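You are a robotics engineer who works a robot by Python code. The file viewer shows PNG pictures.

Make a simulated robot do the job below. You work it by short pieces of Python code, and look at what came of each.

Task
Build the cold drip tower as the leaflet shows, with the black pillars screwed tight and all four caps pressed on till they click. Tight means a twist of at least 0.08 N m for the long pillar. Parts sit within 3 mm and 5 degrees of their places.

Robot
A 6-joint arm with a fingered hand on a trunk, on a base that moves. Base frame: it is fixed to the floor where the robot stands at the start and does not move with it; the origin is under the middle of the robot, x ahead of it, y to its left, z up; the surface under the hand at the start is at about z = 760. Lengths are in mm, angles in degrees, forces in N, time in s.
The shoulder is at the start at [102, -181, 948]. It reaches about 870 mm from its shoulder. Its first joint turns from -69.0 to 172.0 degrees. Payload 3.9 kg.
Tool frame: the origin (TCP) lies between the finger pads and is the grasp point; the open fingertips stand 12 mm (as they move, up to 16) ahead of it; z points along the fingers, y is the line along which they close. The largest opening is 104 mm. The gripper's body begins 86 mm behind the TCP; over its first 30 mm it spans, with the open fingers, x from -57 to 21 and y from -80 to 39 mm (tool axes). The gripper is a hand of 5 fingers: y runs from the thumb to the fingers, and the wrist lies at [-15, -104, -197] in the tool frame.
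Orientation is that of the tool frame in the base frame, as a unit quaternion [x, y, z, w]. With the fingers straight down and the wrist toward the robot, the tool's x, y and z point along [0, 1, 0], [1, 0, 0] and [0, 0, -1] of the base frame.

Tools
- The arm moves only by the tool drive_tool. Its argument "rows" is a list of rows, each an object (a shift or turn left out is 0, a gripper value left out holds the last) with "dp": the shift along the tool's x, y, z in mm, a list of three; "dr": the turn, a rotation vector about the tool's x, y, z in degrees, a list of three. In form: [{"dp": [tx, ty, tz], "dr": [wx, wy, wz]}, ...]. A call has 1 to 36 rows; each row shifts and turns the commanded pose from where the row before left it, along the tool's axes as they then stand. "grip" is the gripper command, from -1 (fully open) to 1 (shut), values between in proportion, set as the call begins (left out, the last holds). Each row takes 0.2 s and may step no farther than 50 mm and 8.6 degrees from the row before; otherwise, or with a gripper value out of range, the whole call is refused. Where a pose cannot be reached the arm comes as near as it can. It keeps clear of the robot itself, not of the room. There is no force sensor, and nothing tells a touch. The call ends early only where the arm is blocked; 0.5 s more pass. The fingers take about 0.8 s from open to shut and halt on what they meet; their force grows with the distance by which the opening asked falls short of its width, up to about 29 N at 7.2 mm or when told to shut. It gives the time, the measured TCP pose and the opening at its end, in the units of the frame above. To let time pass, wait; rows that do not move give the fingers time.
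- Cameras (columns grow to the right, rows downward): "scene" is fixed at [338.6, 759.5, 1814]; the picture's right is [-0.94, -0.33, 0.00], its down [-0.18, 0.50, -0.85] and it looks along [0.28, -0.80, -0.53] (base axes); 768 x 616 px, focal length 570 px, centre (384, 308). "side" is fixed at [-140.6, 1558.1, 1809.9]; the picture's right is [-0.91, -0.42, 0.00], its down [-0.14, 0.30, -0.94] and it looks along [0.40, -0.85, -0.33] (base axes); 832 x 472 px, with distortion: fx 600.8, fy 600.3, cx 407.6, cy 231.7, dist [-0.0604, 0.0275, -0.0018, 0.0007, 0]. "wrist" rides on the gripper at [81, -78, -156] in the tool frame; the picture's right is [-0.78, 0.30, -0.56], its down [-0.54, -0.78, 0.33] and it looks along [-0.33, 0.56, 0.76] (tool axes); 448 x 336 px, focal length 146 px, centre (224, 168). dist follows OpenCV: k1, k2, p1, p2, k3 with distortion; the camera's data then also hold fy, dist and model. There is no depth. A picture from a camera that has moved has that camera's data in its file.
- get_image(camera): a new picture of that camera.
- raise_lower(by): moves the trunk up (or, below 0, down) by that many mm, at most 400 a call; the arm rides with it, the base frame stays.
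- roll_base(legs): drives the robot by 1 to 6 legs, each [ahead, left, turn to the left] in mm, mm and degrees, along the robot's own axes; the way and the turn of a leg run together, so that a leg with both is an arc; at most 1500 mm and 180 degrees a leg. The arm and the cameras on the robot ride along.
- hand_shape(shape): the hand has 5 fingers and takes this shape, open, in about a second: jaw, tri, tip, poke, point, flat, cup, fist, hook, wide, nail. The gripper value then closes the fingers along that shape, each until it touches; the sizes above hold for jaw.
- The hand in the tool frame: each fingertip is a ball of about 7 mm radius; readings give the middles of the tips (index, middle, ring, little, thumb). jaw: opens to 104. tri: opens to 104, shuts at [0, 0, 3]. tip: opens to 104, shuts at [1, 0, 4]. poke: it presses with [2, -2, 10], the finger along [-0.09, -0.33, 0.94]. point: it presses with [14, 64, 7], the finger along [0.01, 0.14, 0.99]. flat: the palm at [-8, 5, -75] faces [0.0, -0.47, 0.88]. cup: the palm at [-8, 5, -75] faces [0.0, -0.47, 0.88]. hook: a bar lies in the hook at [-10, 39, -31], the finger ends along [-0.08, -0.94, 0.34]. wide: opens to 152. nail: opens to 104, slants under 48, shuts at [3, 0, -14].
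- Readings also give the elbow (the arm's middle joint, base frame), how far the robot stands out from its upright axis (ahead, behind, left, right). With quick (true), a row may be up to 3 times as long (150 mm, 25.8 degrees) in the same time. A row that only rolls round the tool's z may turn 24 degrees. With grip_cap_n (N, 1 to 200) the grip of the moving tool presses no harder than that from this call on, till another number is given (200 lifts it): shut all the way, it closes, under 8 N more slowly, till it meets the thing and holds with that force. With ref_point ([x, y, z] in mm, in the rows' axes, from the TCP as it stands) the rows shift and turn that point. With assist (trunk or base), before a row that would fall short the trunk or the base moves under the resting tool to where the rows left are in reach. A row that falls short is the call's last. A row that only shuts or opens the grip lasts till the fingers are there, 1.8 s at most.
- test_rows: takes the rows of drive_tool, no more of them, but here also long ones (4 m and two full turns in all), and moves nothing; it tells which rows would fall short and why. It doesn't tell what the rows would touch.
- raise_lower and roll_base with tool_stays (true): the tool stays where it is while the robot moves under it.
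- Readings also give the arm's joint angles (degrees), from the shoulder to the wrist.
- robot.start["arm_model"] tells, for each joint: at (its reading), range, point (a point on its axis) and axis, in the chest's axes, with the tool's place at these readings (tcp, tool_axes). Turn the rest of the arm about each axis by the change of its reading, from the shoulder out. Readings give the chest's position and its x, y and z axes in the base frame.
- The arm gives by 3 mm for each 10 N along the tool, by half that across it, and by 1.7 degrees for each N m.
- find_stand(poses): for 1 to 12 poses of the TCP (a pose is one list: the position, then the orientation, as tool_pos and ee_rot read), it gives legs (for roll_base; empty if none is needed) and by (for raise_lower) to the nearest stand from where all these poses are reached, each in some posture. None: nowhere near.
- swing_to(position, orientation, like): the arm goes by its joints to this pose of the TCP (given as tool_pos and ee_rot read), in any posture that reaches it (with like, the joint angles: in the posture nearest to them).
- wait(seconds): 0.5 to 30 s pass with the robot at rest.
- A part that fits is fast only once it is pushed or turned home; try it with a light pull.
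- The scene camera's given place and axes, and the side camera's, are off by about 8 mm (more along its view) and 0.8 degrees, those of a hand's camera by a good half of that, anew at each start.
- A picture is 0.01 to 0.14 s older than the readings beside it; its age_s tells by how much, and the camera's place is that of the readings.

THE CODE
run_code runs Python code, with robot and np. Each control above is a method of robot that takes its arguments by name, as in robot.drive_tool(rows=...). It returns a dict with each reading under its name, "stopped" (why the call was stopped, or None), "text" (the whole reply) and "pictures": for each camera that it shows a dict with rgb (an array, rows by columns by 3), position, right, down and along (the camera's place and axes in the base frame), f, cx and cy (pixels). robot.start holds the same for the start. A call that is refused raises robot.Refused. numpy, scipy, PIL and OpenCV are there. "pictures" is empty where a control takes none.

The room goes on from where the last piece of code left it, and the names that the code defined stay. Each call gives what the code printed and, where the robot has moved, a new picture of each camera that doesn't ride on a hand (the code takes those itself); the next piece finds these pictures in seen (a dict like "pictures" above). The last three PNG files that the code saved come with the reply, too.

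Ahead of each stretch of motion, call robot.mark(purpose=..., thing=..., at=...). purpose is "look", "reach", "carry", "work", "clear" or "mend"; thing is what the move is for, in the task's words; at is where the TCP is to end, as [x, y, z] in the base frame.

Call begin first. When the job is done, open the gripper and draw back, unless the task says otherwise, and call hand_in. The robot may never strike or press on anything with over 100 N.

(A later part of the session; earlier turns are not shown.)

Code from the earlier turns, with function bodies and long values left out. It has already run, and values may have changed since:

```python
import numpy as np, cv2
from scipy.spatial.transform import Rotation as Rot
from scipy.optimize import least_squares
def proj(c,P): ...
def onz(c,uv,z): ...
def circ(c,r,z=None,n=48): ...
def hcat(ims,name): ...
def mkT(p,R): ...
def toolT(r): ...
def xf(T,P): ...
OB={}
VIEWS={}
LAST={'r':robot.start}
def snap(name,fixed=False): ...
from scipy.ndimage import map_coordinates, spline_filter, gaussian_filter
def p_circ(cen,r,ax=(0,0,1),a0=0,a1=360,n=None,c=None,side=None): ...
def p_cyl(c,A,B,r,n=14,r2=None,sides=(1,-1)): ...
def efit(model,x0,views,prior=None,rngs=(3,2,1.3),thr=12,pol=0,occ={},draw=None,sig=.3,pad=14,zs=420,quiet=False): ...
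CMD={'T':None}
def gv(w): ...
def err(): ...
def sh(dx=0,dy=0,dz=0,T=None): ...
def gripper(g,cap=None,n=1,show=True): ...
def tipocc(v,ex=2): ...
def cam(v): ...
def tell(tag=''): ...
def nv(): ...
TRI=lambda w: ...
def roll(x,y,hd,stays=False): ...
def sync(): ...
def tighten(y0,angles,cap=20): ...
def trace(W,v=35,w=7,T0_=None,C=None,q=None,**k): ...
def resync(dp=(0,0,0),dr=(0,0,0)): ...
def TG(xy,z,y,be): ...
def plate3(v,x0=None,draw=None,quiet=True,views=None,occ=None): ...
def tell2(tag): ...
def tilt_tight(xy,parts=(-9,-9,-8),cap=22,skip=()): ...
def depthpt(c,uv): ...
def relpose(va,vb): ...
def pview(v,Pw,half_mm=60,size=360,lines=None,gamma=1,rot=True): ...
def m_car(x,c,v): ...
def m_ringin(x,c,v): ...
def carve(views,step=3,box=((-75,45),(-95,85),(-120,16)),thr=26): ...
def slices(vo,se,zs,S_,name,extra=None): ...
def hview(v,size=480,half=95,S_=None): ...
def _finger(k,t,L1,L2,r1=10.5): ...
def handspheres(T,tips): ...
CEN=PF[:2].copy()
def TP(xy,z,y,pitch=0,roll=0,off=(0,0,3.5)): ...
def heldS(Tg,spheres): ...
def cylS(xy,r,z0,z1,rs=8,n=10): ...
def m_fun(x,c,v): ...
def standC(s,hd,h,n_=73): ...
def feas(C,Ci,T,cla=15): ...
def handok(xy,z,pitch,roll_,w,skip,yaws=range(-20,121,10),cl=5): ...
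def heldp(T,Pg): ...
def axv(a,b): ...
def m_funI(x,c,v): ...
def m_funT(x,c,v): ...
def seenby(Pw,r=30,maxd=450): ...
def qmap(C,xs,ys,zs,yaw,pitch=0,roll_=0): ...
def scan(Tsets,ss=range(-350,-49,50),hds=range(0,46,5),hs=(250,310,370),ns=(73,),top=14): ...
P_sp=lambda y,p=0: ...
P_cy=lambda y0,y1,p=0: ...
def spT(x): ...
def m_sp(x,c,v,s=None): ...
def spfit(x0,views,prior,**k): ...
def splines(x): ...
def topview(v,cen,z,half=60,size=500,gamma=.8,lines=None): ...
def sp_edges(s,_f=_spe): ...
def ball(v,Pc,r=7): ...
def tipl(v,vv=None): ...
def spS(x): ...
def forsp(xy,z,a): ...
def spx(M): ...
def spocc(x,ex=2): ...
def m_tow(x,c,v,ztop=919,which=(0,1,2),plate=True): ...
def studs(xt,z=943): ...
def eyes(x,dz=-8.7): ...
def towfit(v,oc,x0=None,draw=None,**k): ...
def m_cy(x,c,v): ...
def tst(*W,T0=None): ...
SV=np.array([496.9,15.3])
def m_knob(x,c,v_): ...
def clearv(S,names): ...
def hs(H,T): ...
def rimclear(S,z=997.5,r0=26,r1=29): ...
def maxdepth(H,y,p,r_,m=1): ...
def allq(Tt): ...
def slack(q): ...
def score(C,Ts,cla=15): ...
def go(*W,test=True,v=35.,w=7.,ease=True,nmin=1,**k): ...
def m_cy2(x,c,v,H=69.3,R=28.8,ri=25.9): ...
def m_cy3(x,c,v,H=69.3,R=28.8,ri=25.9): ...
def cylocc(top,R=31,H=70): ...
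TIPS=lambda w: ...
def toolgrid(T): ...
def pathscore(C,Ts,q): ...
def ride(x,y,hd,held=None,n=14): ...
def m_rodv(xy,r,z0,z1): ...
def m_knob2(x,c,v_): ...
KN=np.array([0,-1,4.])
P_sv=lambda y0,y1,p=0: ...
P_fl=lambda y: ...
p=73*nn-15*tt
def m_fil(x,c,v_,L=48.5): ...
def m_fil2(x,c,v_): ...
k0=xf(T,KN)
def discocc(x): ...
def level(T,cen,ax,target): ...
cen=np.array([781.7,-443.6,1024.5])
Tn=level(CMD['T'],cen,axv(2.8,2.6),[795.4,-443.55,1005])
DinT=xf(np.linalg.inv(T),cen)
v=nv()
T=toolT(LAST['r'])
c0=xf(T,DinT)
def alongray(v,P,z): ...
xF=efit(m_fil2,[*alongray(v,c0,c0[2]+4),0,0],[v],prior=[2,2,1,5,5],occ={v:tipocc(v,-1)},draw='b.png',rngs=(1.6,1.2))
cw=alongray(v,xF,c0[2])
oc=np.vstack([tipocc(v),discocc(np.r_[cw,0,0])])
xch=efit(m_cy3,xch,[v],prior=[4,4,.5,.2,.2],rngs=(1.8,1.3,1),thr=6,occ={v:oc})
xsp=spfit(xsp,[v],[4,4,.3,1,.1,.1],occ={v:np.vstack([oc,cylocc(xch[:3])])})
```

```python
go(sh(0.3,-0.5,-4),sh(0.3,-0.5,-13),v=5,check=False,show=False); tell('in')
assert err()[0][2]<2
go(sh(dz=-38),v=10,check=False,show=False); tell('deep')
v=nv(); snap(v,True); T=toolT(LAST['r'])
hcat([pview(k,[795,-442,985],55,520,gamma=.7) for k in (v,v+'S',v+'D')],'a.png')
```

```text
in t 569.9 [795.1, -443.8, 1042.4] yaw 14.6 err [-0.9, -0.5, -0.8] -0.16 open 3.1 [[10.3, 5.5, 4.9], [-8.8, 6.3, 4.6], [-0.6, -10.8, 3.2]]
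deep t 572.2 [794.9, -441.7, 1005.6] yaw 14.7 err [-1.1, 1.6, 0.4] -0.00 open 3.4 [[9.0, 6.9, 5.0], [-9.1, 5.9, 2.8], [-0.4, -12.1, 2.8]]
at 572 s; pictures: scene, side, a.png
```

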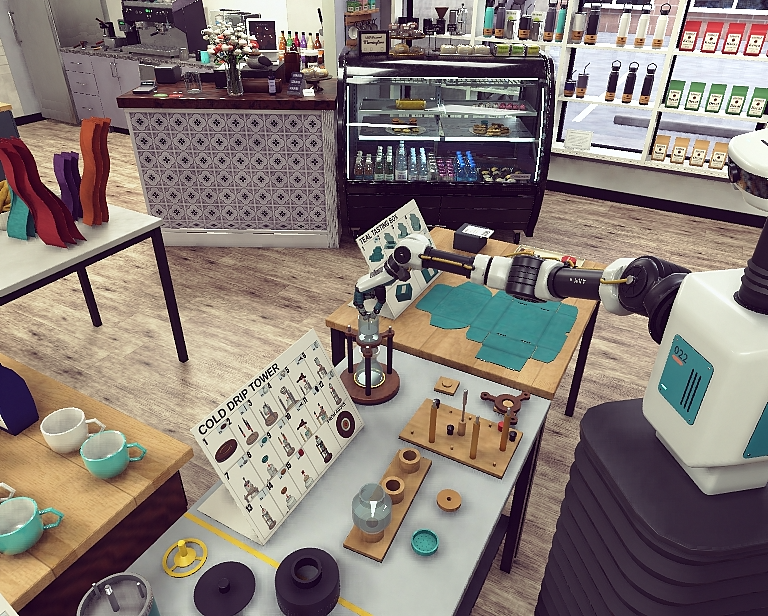

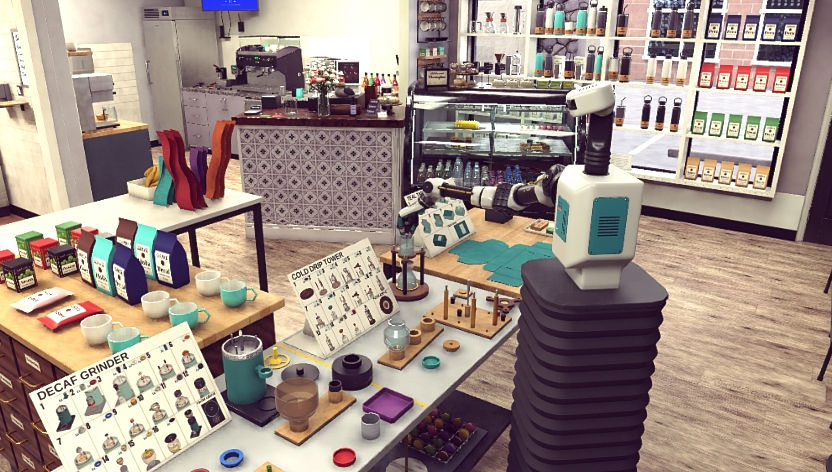

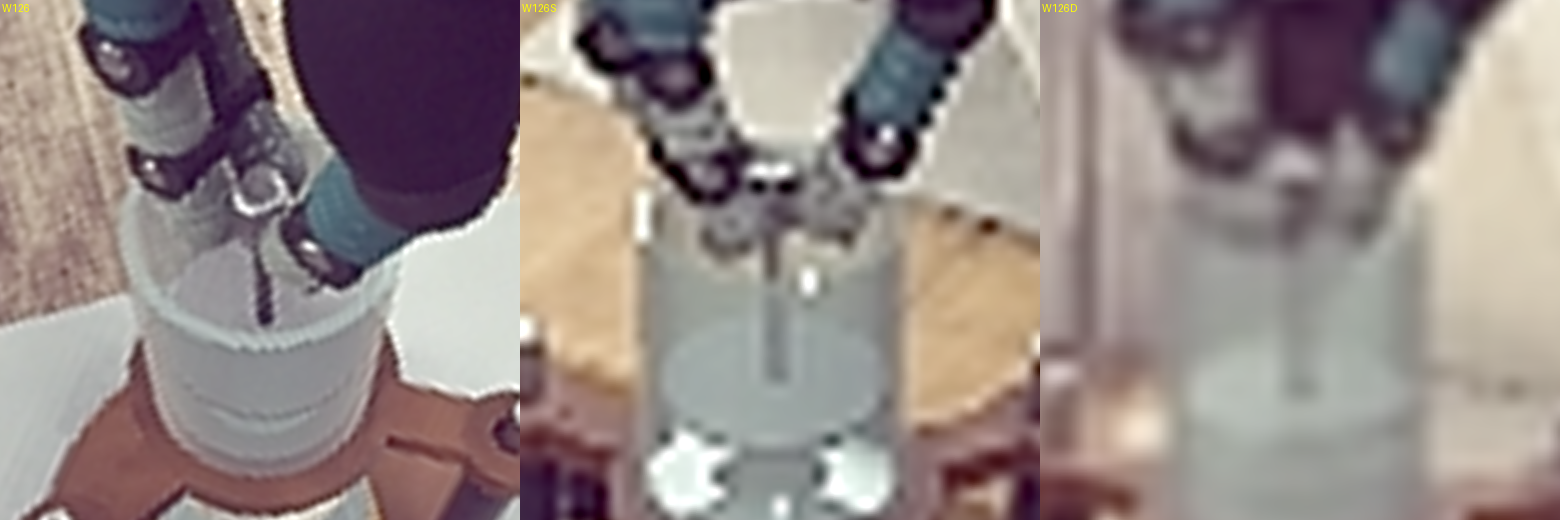

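```python
go(sh(0.8,-0.3,-3.5),v=4,check=False,show=False); tell('deepest')
robot.mark(purpose='clear',thing='filter',at=[796,-442,1030])
gripper(gv(11),n=2,show=False); tell('open')
v=nv(); snap(v,True)
hcat([pview(k,[795,-442,975],55,520,gamma=.7) for k in (v,v+'S',v+'D')],'a.png')
```

```text
deepest t 572.7 [797.7, -442.0, 1001.9] yaw 14.7 err [0.9, 1.6, 0.2] 0.00 open 3.4 [[9.0, 6.9, 5.0], [-9.1, 5.9, 2.8], [-0.4, -12.1, 2.8]]
open t 574.2 [797.3, -442.3, 1002.2] yaw 14.8 err [0.5, 1.3, 0.5] 0.09 open 11.9 [[8.6, 13.3, 4.0], [-8.8, 11.9, 3.9], [0.5, -13.4, 2.3]]
at 574 s; pictures: scene, side, a.png
```

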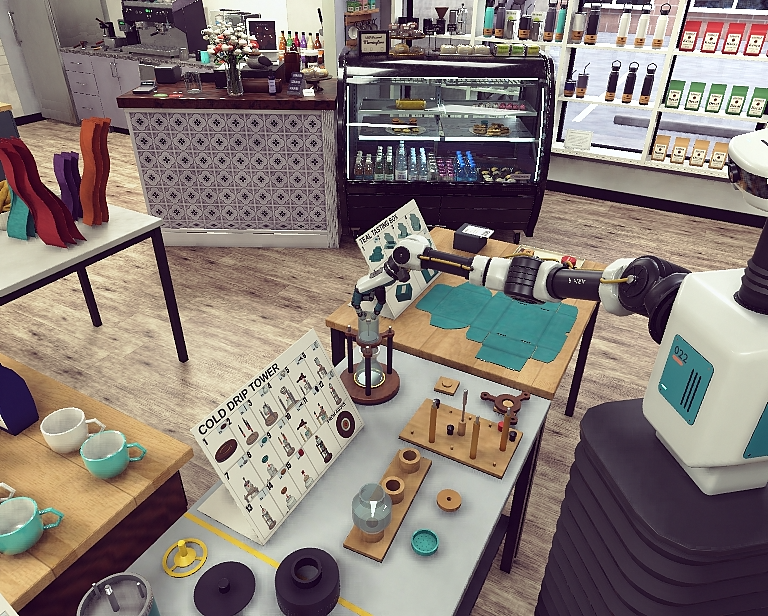

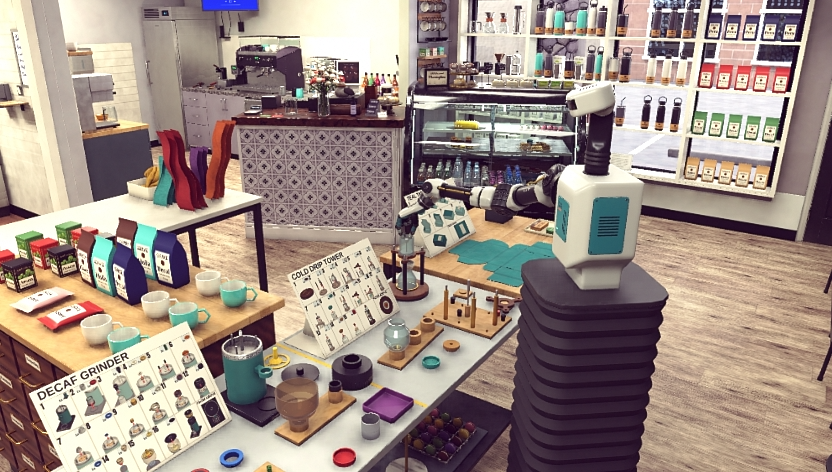

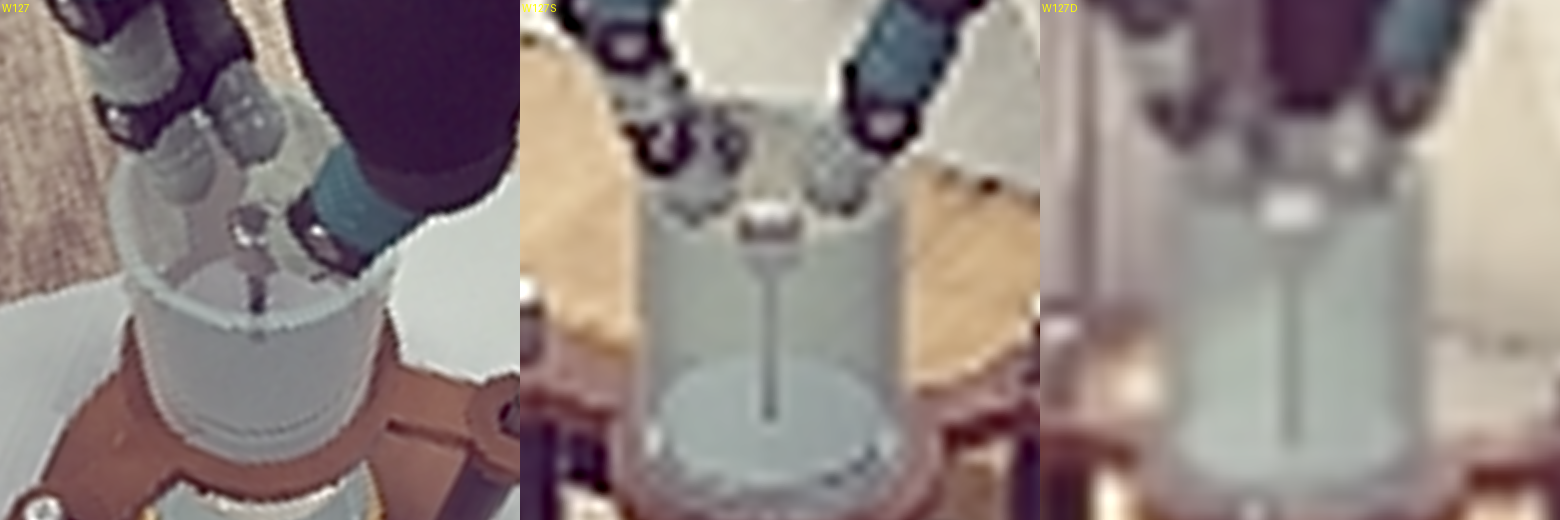

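```python
go(sh(dz=26),v=20,check=False,ease=False,show=False); tell('out')
v=nv(); snap(v,True); vfil=v
robot.mark(purpose='reach',thing='sieve',at=[497,15,773])
OB['globe']=(609,29,44,872); OB['globeN']=(609,29,28,898)
W=[TP((750,-320),1025,30),TP((570,-120),950,68),TP(SV+[3,-12],860,88),TP(SV,805,90)]
trace(W+[TP(SV,769,90)],tips=TRI(74),skip=('table',))
go(*W,grip=gv(74),cap=10,tips=TRI(74),v=42,w=8)
v=nv(); snap(v,True); tell()
def m_sv(x,c,v_,R=29,ri=25.8,H=11.5):
    ax=axv(x[3],x[4]); top=np.array(x[:3]); return [p_circ(top,R+x[5],ax,c=c,side='far',a1=95,n=30),p_circ(top-ax*(H+x[6]),R+x[5],ax,c=c,side='near',a1=75,n=24)]
xsv=efit(m_sv,[*SV,774.4,0,0,0,0],[v,'W111','W86','W5',v+'S'],prior=[3,3,2,.1,.1,1,2],draw='c.png',occ={v:tipocc(v)},pol=1)
x_=efit(m_sv,xsv,[v],prior=[3,3,.5,.1,.1,.1,.2],draw='b.png',occ={v:tipocc(v)},pol=1)
hcat([pview(k,[795,-442,965],55,520,gamma=.7) for k in (vfil,v+'S',v+'D')],'a.png')
```

```text
out t 575.2 [796.5, -444.0, 1028.7] yaw 14.7 err [-0.3, -0.4, 1.0] -0.00 open 12.0 [[8.9, 11.8, 4.0], [-9.2, 13.0, 3.2], [0.5, -13.4, 2.3]]
sim: n 21 ik True margin 26 elbow 58 arm 94 globeN hand 10 globe  qend [2.0, 6.0, 0.0, 90.0, 39.0, -75.0, -64.0]
   [(63, 57, -57), (66, 74, -56), (68, 87, -55), (73, 99, -48), (74, 108, -44), (64, 115, -51), (47, 118, -65), (29, 117, -79), (13, 111, -85), (7, 99, -80), (6, 90, -74)]
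sim: n 17 ik True margin 26 elbow 59 arm 112 globeN hand 12 globe  qend [1.0, 7.0, 0.0, 98.0, 39.0, -80.0, -60.0]
t 579.6 pos [495.8, 16.0, 810.2] ypr [89.9, 0.2, -0.1] err [-1.1, 0.7, 1.7] [0.2, -0.1, -0.1] open 74.1
 t 579.6 [495.8, 16.0, 810.2] yaw 89.9 err [-1.1, 0.7, 1.7] -0.11 open 74.1 [[9.2, 44.5, 3.8], [-8.9, 43.7, 4.5], [-0.3, -45.1, 3.3]]
[497.27, 15.17, 775.32, -0.02, -0.01, -3.53, 6.7] sd [0.14, 0.21, 0.33, 0.15, 0.15, 0.18, 0.77] {'W129': (42, 0.53), 'W111': (54, 0.64), 'W86': (41, 0.3), 'W5': (36, 0.31), 'W129S': (37, 0.29)}
[497.78, 15.52, 775.5, -0.02, -0.02, -2.92, 6.76] sd [0.39, 0.38, 0.81, 0.15, 0.15, 0.2, 0.32] {'W129': (42, 0.12)}
at 580 s; pictures: scene, side, c.png, b.png, a.png
```

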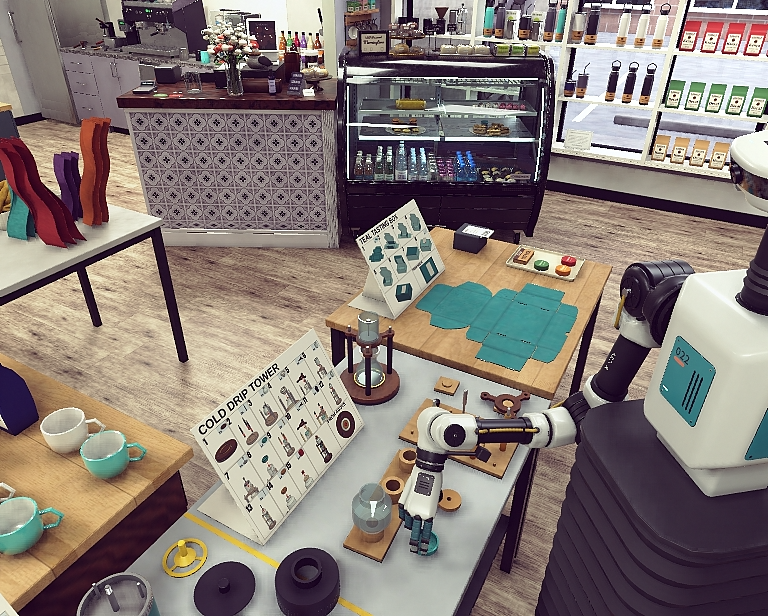

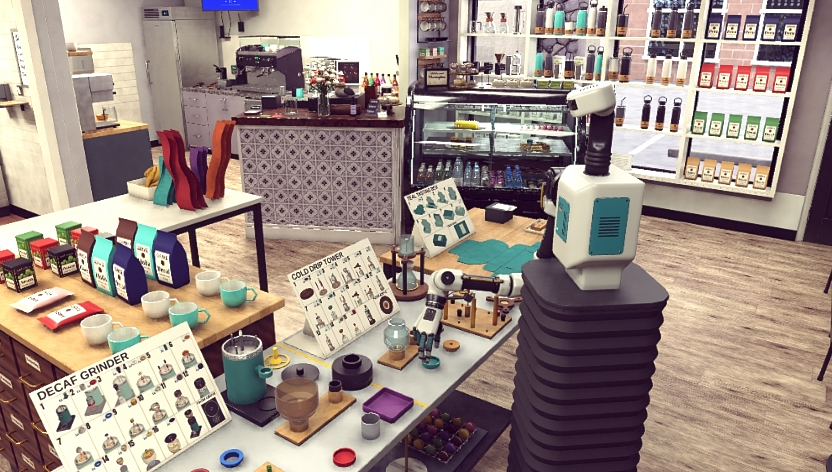

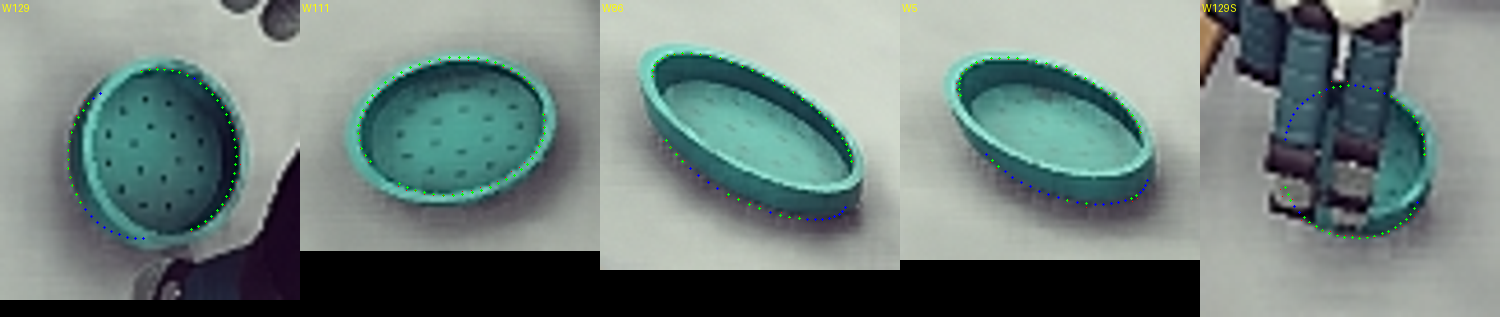

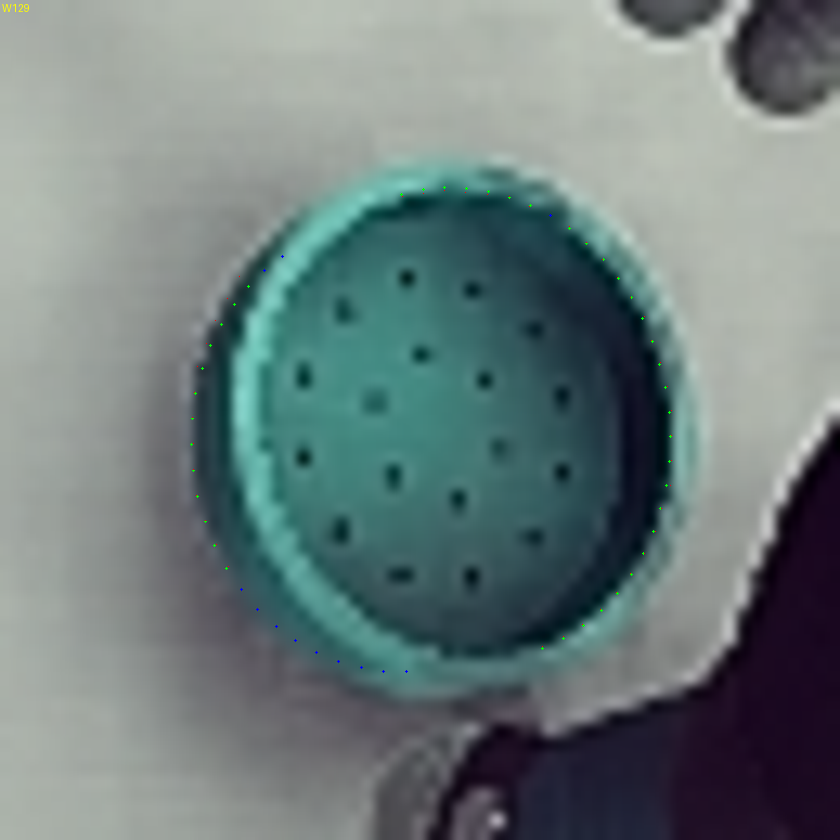

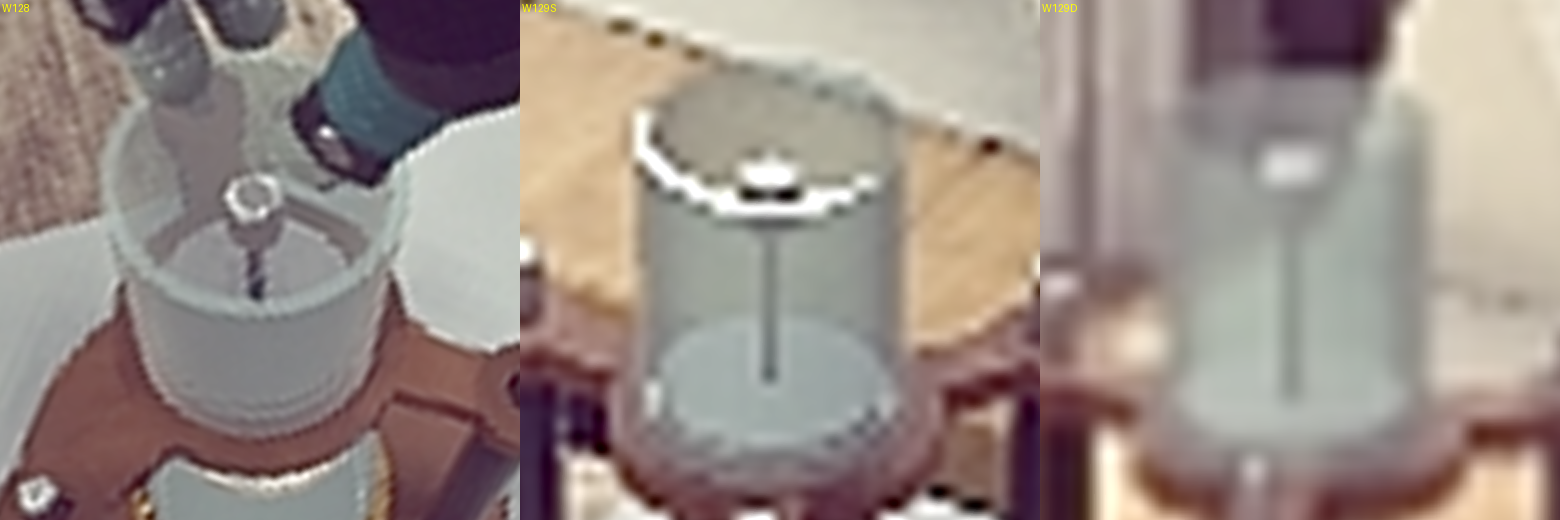

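```python
def m_sv(x,c,v_,R=29,ri=25.9,H=12):
    ax=axv(x[3],x[4]); top=np.array(x[:3]); L=[p_circ(top,ri,ax,c=c,side='far',a1=100,n=34)]
    if VIEWS[v_][0]=='W': L+=[p_circ(top,R,ax,c=c,side='far',a1=100,n=30),p_circ(top,R,ax,c=c,side='near',a1=55,n=16)]
    return L+[p_circ(top-ax*H,R,ax,c=c,side='near',a1=70,n=20)]
xsv=efit(m_sv,[497.6,15.4,775.4,0,0],[v],prior=[3,3,1,.1,.1],draw='b.png',occ={v:tipocc(v)},rngs=(1.3,1.1,1),thr=7)
SV=xsv[:2].copy(); resync((-1,0.6,1))
go(TP(SV+[0,1.5],771.6,90),v=14,skip=('table',),show=False); tell('down')
gripper(1,cap=10,show=False); tell('grip')
v=nv(); snap(v,True); Tg=toolT(LAST['r'])
xg=efit(m_sv,xsv,[v],prior=[3,3,1,2,2],draw='a.png',occ={v:tipocc(v)},rngs=(1.5,1.1,1),thr=7)
```

```text
[498.25, 15.92, 775.26, -0.02, -0.01] sd [0.25, 0.27, 0.57, 0.15, 0.15] {'W129': (93, 0.12)}
down t 580.8 [497.8, 18.8, 776.4] yaw 89.9 err [-0.5, 1.4, 1.3] -0.11 open 74.1 [[9.2, 44.5, 3.8], [-8.9, 43.7, 4.5], [-0.3, -45.1, 3.3]]
grip t 582.5 [497.7, 18.5, 776.4] yaw 89.9 err [-0.6, 1.1, 1.3] -0.11 open 50.1 [[9.8, 32.4, 3.9], [-9.2, 30.7, 4.1], [-0.2, -35.4, 3.5]]
[499.09, 18.04, 775.3, -0.6, -0.11] sd [0.42, 0.64, 1.17, 0.95, 0.99] {'W130': (64, 0.12)}
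at 583 s; pictures: scene, side, b.png, a.png
```

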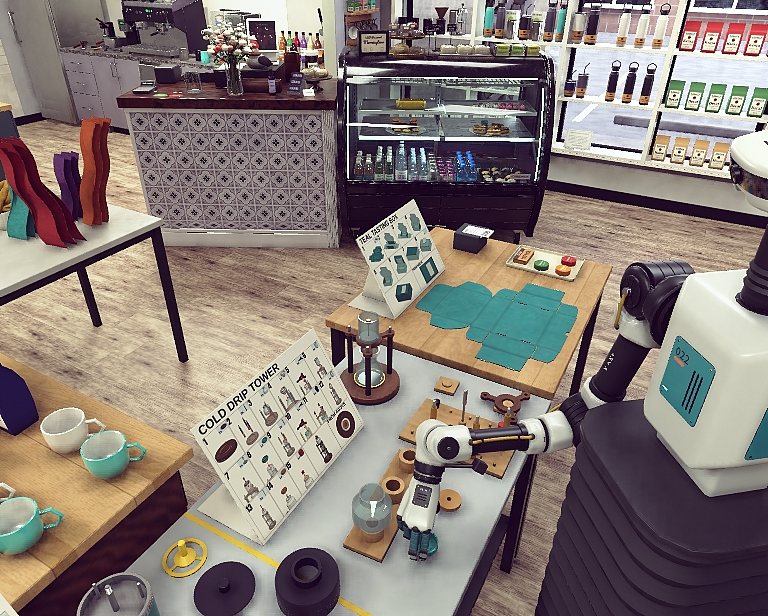

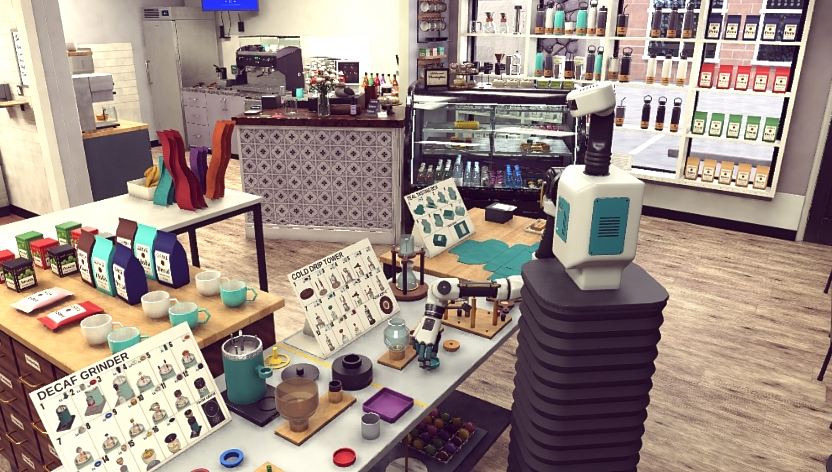

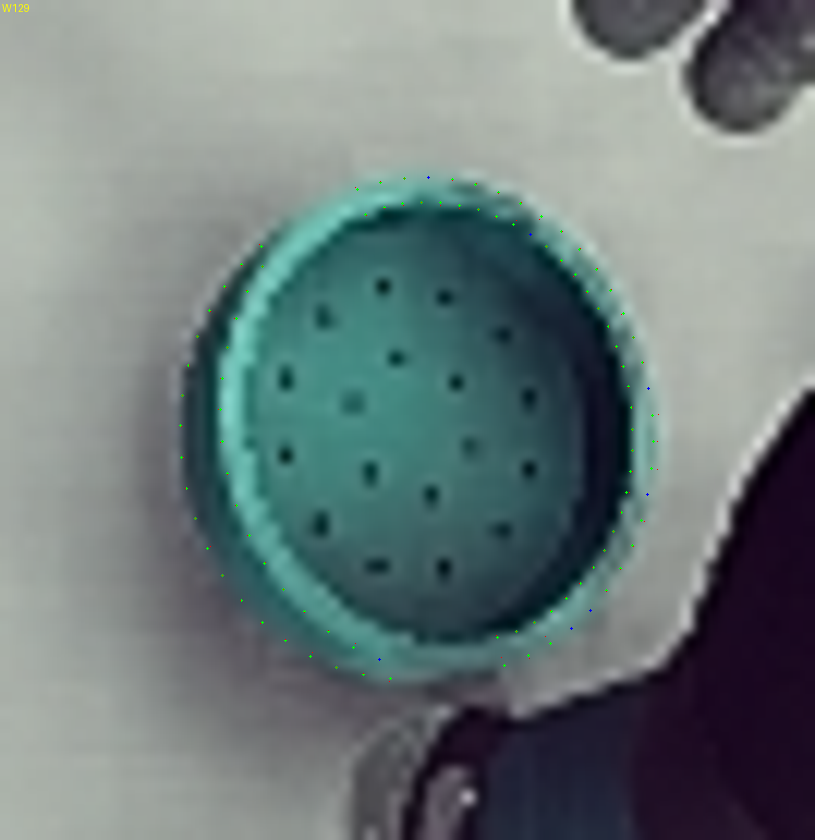

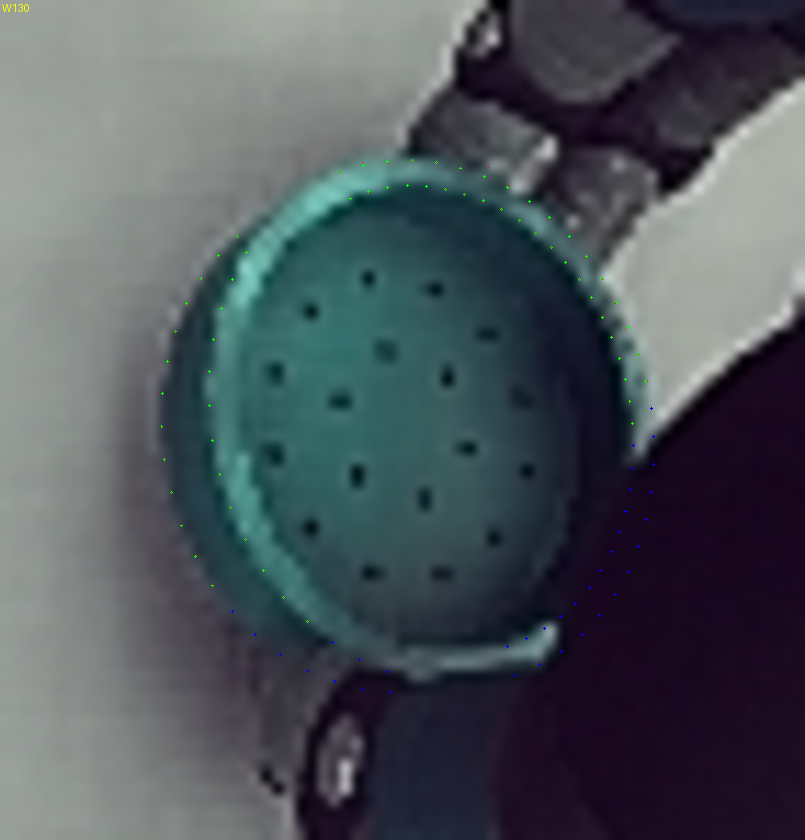

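```python
robot.mark(purpose='carry',thing='sieve',at=[796,-442,1010])
HS2=heldS(Tg,cylS(xg[:2],29,758,776)); SinT=xf(np.linalg.inv(Tg),xg[:3]); print(SinT.round(1))
def TS(xy,ztop,yaw): return TP(xy,ztop,yaw,off=SinT)
W=[sh(dz=30),TS(SV+[3,-12],865,88),TS((570,-120),955,68),TS((750,-320),1040,30),TS(CEN+[0.5,0],1027,15)]
trace(W,held=HS2,skip=('table',))
go(*W,held=HS2,skip=('table',),v=40,w=8)
v=nv(); snap(v,True); T=toolT(LAST['r']); c0=xf(T,SinT); print(c0.round(1))
xh=efit(m_sv,[*c0,0,0],[v],prior=[2,2,1,4,4],draw='b.png',occ={v:tipocc(v)},rngs=(1.5,1.1,1),thr=7)
oc=np.vstack([tipocc(v),[[*xh[:2],xh[2]-8,31]]])
xch=efit(m_cy3,xch,[v],prior=[4,4,.5,.2,.2],rngs=(1.8,1.3,1),thr=6,occ={v:oc},draw='c.png')
xsp=spfit(xsp,[v],[4,4,.3,1,.1,.1],occ={v:np.vstack([oc,cylocc(xch[:3])])})
hcat([pview(k,[795,-442,1005],55,520,gamma=.8) for k in (v,v+'S',v+'D')],'a.png')
```

```text
[-1.4 -0.5  1.1]
sim: n 21 ik True margin 26 elbow 49 arm 103 globeN hand 9 globe held 12 cylT qend [32.0, 60.0, 0.0, 49.0, 61.0, -62.0, -23.0]
   [(7, 93, -77), (10, 107, -85), (23, 116, -82), (40, 118, -71), (59, 116, -56), (74, 112, -43), (79, 104, -42), (72, 93, -52), (67, 80, -58), (63, 64, -61), (59, 48, -62)]
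sim: n 19 ik True margin 26 elbow 49 arm 103 globeN hand 9 globe held 12 cylT qend [32.0, 60.0, 0.0, 49.0, 61.0, -62.0, -23.0]
t 587.6 pos [796.7, -440.1, 1027.6] ypr [15.1, -0.3, -0.0] err [0.6, 0.5, -0.5] [-0.1, 0.2, 0.1] open 49.6
[ 796.6 -441.6 1026.5]
[795.8, -441.32, 1027.25, -1.25, 0.25] sd [0.69, 0.35, 1.26, 1.22, 1.88] {'W131': (63, 0.15)}
[794.86, -442.88, 997.45, 0.01, -0.06] sd [0.29, 0.25, 0.69, 0.21, 0.23] {'W131': (70, 0.11)}
[794.71, -443.65, 926.48, -12.35, -0.03, 0.0] sd [0.19, 0.27, 0.42, 0.24, 0.15, 0.15] {'W131': (76, 0.18)}
at 588 s; pictures: scene, side, b.png, c.png, a.png
```

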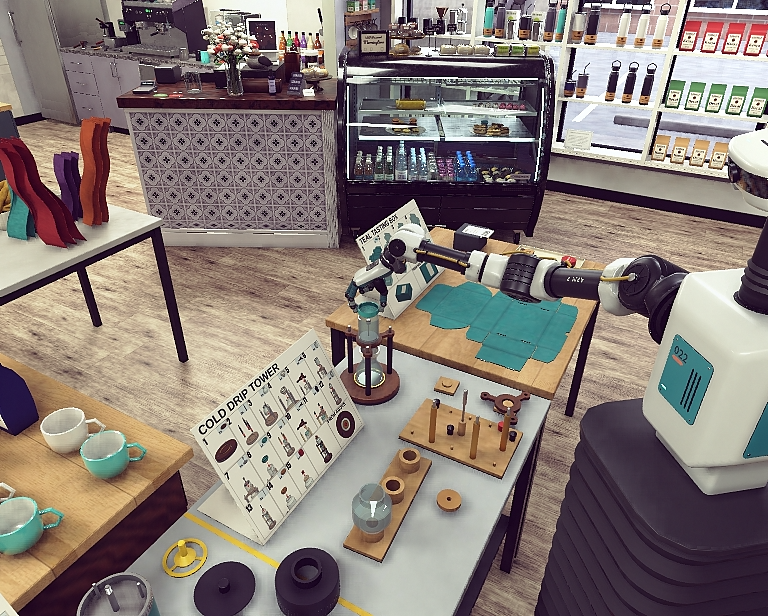

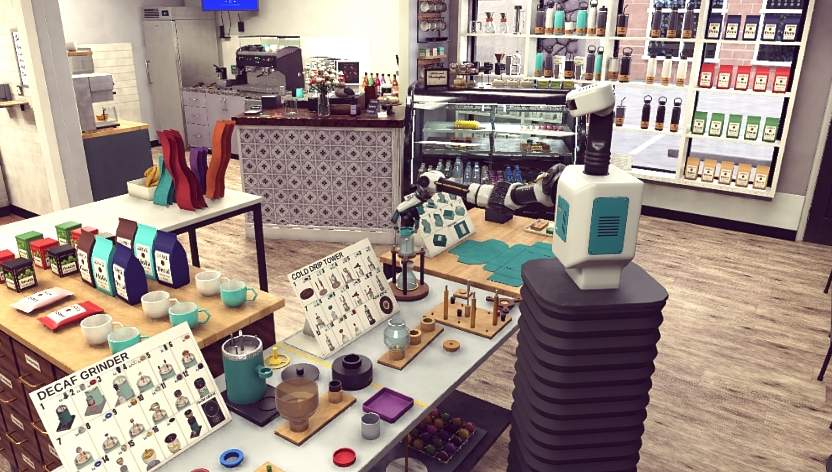

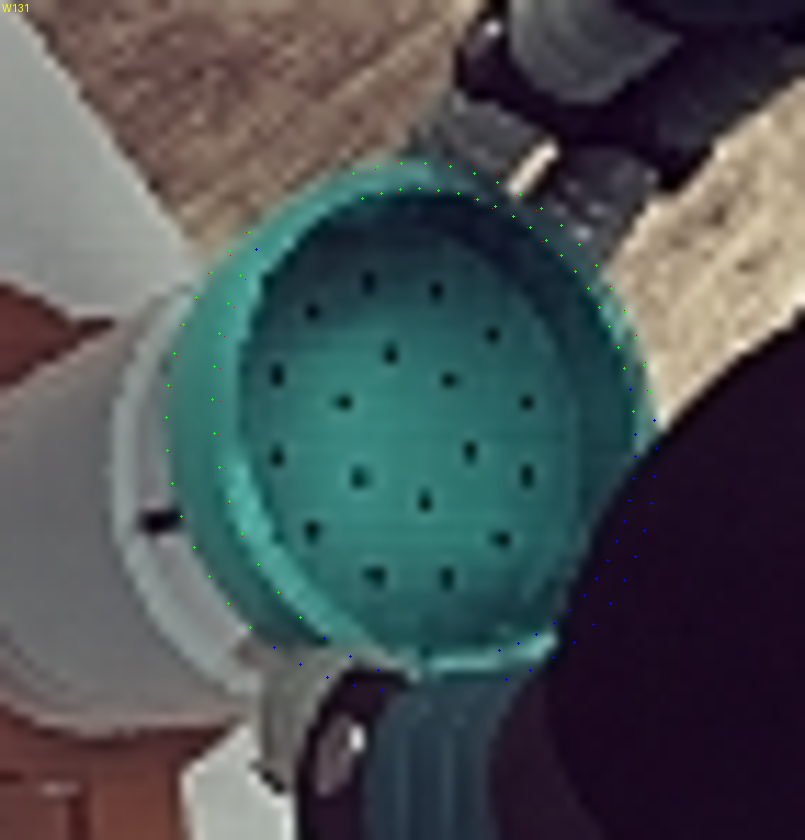

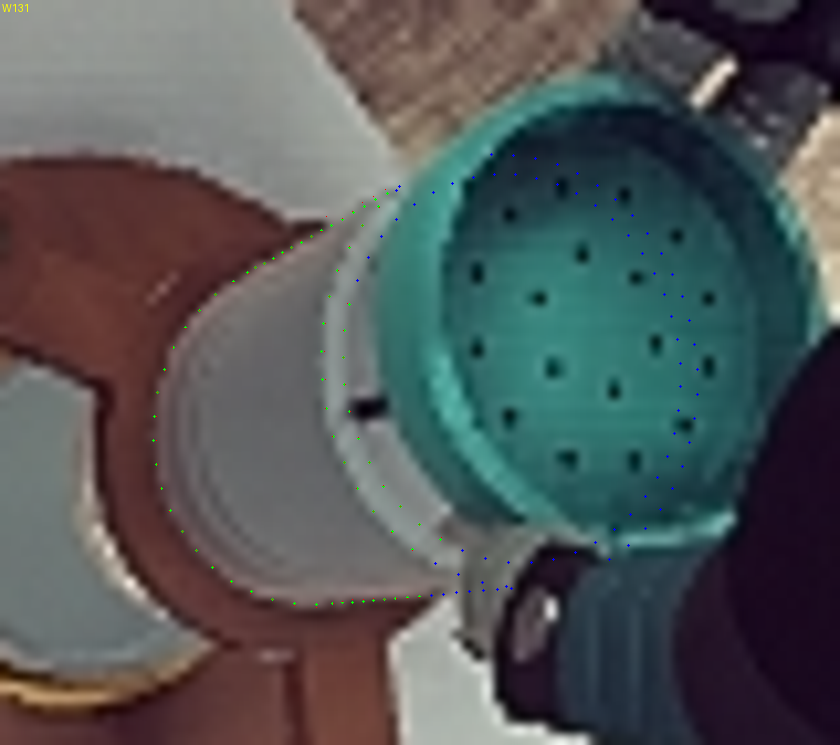

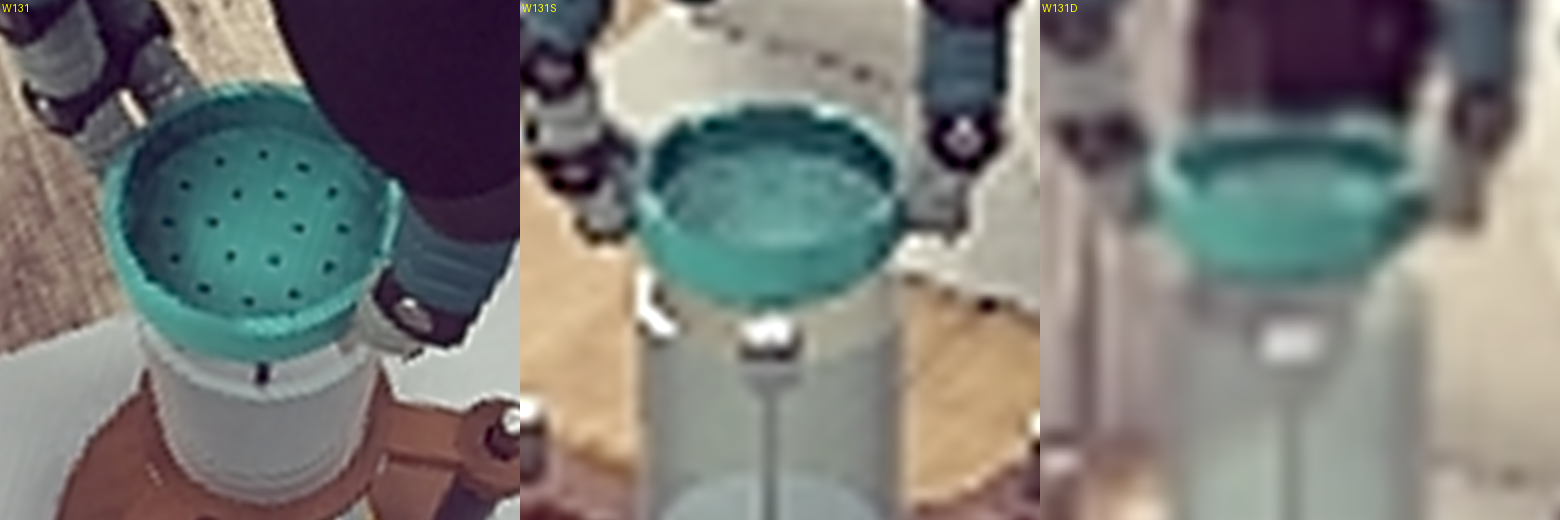

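```python
e0=err()[0][2]; p0=np.array(LAST['r']['tool_pos'])
go(sh(-1,-1.5,-5),sh(-1,-1.5,-10),v=6,check=False,show=False); tell('near')
v=nv(); snap(v,True); T=toolT(LAST['r'])
xh=efit(m_sv,[*(xh[:3]+T[:3,3]-p0),xh[3],xh[4]],[v],prior=[2,2,1,4,4],occ={v:tipocc(v)},rngs=(1.5,1.1,1),thr=7)
oc=np.vstack([tipocc(v),[[*xh[:2],xh[2]-8,31]]]); xch=efit(m_cy3,xch,[v],prior=[4,4,.5,.2,.2],rngs=(1.8,1.3,1),thr=6,occ={v:oc})
d=np.clip(xch[:2]-xh[:2]-[0.2,0],-1.5,1.5); print(d); e0=err()[0][2]
go(sh(d[0],d[1],-2),sh(d[0],d[1],-8),v=4,check=False,show=False); tell('down')
for i in range(2):
    if err()[0][2]-e0>1.5: break
    go(sh(dz=-2),v=5,check=False,show=False); tell()
p0=T[:3,3]; v=nv(); snap(v,True); T=toolT(LAST['r'])
xh=efit(m_sv,[*(xh[:3]+T[:3,3]-p0),xh[3],xh[4]],[v],prior=[2,2,1,4,4],occ={v:tipocc(v)},rngs=(1.5,1.1,1),thr=7)
xch=efit(m_cy3,xch,[v],prior=[4,4,.5,.2,.2],rngs=(1.8,1.3,1),thr=6,occ={v:np.vstack([tipocc(v),[[*xh[:2],xh[2]-8,32]]])})
hcat([pview(k,[795,-442,995],55,520,gamma=.8) for k in (v,v+'S',v+'D')],'a.png')
```

```text
near t 588.4 [795.2, -442.8, 1017.5] yaw 15.1 err [0.1, -0.7, -0.6] 0.11 open 49.6 [[8.7, 31.4, 3.7], [-9.2, 30.7, 4.1], [-0.2, -35.4, 3.5]]
[795.1, -442.16, 1017.87, -0.72, 0.79] sd [0.64, 0.34, 1.17, 1.06, 1.61] {'W132': (69, 0.14)}
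[795.52, -441.83, 997.54, 0.12, -0.03] sd [0.35, 0.26, 0.7, 0.26, 0.23] {'W132': (54, 0.11)}
[0.2 0.3]
down t 589.5 [795.6, -441.8, 1009.9] yaw 15.1 err [0.3, -0.0, -0.2] 0.11 open 49.6 [[8.7, 31.4, 3.7], [-9.2, 30.7, 4.1], [-0.2, -35.4, 3.5]]
 t 590.2 [795.7, -441.2, 1009.4] yaw 15.1 err [0.4, 0.6, 1.3] 0.11 open 49.6 [[8.7, 31.4, 3.7], [-9.2, 30.7, 4.1], [-0.2, -35.4, 3.5]]
[794.85, -440.94, 1010.8, -0.98, -4.03] sd [1.03, 0.47, 1.76, 1.62, 1.98] {'W133': (58, 0.32)}
[795.31, -442.99, 997.46, -0.03, -0.04] sd [0.42, 0.33, 0.72, 0.32, 0.26] {'W133': (52, 0.1)}
at 590 s; pictures: scene, side, a.png
```

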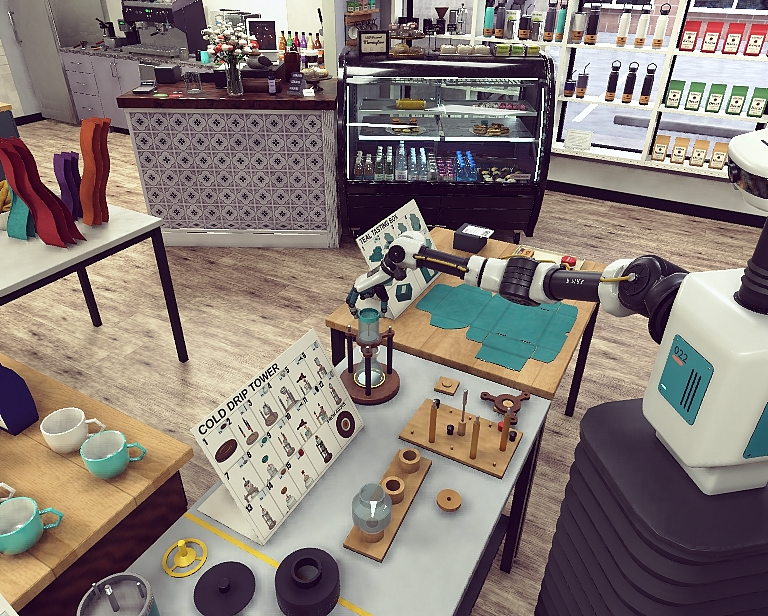

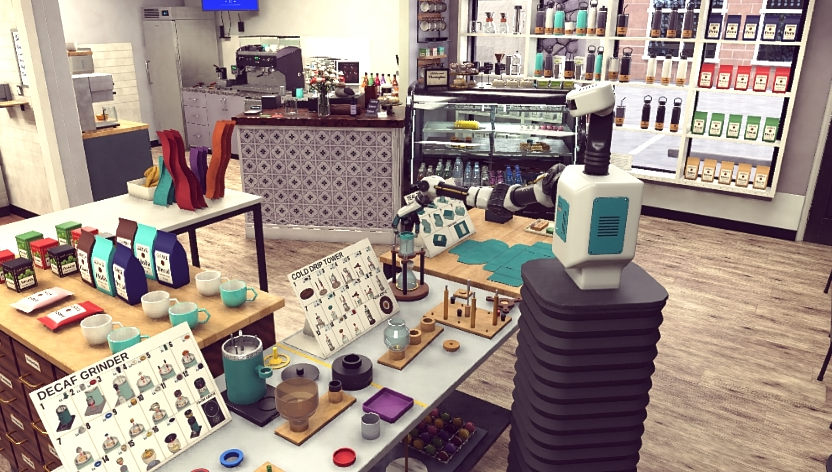

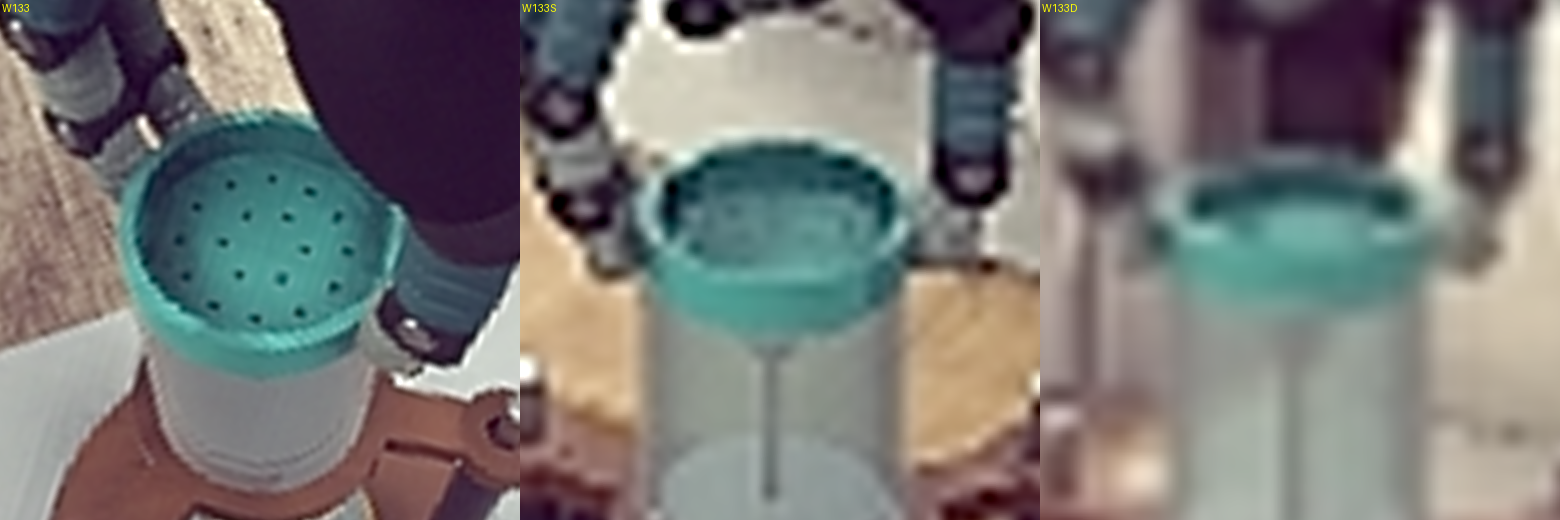

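```python
from scipy.ndimage import gaussian_laplace, maximum_filter
def holes(v,cen):
    c=cam(v); g=c['rgb'][...,1].astype(float); up=cv2.resize(g,None,fx=4,fy=4,interpolation=cv2.INTER_CUBIC); L=gaussian_laplace(up,3.2)/gaussian_filter(up,8)
    poly=proj(c,circ(cen,20.5))*4; m=np.zeros(up.shape,np.uint8); cv2.fillPoly(m,[poly.astype(np.int32)],1)
    pk=(L==maximum_filter(L,9))&(m>0); ys,xs_=np.nonzero(pk); o=np.argsort(-L[ys,xs_])[:20]
    return np.stack([(xs_[o]+.5)/4,(ys[o]+.5)/4],1),L[ys[o],xs_[o]]
u,s_=holes('W129',[498.25,15.92,766]); Pn=np.array([onz(cam('W129'),x,766) for x in u])-[498.25,15.92,766]
print(np.c_[np.hypot(Pn[:,0],Pn[:,1]),np.degrees(np.arctan2(Pn[:,1],Pn[:,0])),s_*100].round(1))
```

```text
[[  17.1  -52.7    3.3]
 [  17.3 -112.1    3.3]
 [  17.     7.9    3. ]
 [  17.7 -171.5    3. ]
 [  17.4  -82.6    2.9]
 [  17.4 -142.2    2.9]
 [  17.5  128.2    2.9]
 [   8.6 -112.8    2.9]
 [  17.2   39.2    2.8]
 [   8.4  -52.5    2.8]
 [  17.1   99.3    2.6]
 [   8.3   68.3    2.6]
 [   8.7  131.4    2.6]
 [  17.2  -21.3    2.6]
 [  17.6  159.2    2.5]
 [  17.6   67.5    2.4]
 [   8.6 -171.7    1.9]
 [   7.9    6.2    1.9]
 [  20.7   49.7    0.5]
 [  20.1   23.     0.3]]
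at 590 s; pictures: none, as the robot has not moved
```

```python
HP_=np.array([[17.3*np.cos(a),17.3*np.sin(a),0] for a in np.radians(np.arange(12)*30)]+[[8.5*np.cos(a),8.5*np.sin(a),0] for a in np.radians(np.arange(6)*60)])
def holefit(v,cen,a0):
    u,s_=holes(v,cen); u=u[s_>0.011]; c=cam(v); best=None
    for a in (a0,):
        x=np.r_[cen,a,0,0]
        for it in range(4):
            pu=proj(c,xf(spT(x),HP_)); D=np.linalg.norm(u[:,None]-pu[None],axis=2); j=D.argmin(1); ok=D.min(1)<(3 if it<2 else 1)
            o=least_squares(lambda x:np.r_[(proj(c,xf(spT(x),HP_[j[ok]]))-u[ok]).ravel()/.15,(x[2]-cen[2])/1.5],x,loss='soft_l1'); x=o.x
    sd=np.sqrt(np.diag(np.linalg.inv(o.jac.T@o.jac))); print(v,x.round(2),sd.round(1),ok.sum(),'rms %.2f'%(np.sqrt((o.fun[:-1]**2).mean())*.15)); return x
x129=holefit('W129',[498.25,15.92,766],8); x130=holefit('W130',[499.1,18,766],8)
for k in ('W131','W132','W133'):
    M=VIEWS[k][1]['T']@np.linalg.inv(VIEWS['W130'][1]['T'])@spT(x130); x0=spx(M); print('rigid',x0.round(2)); holefit(k,x0[:3],x0[3])
```

```text
W129 [498.1  15.9 765.9   8.2  -0.3   0.2] [0.4 0.3 0.9 0.3 0.9 0.9] 18 rms 0.10
W130 [499.4  18.2 765.4   8.2  -0.7  -0.9] [0.4 0.3 0.8 0.3 0.8 0.7] 18 rms 0.11
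rigid [ 796.8 -441.8 1016.6  -66.6   -0.7    0.6]
W131 [ 795.1 -441.  1019.   -66.6    0.2    2. ] [0.4 0.3 0.8 0.3 0.7 0.7] 18 rms 0.10
rigid [ 795.3 -444.5 1006.5  -66.6   -0.8    0.6]
W132 [ 794.3 -441.9 1009.7  -66.6    0.1    1.3] [0.4 0.3 0.8 0.3 0.7 0.7] 18 rms 0.09
rigid [ 795.8 -442.9  998.4  -66.6   -0.8    0.6]
W133 [ 794.7 -442.7 1000.2  -66.4   -0.1    0.1] [0.4 0.3 0.8 0.3 0.7 0.7] 18 rms 0.10
at 590 s; pictures: none, as the robot has not moved
```

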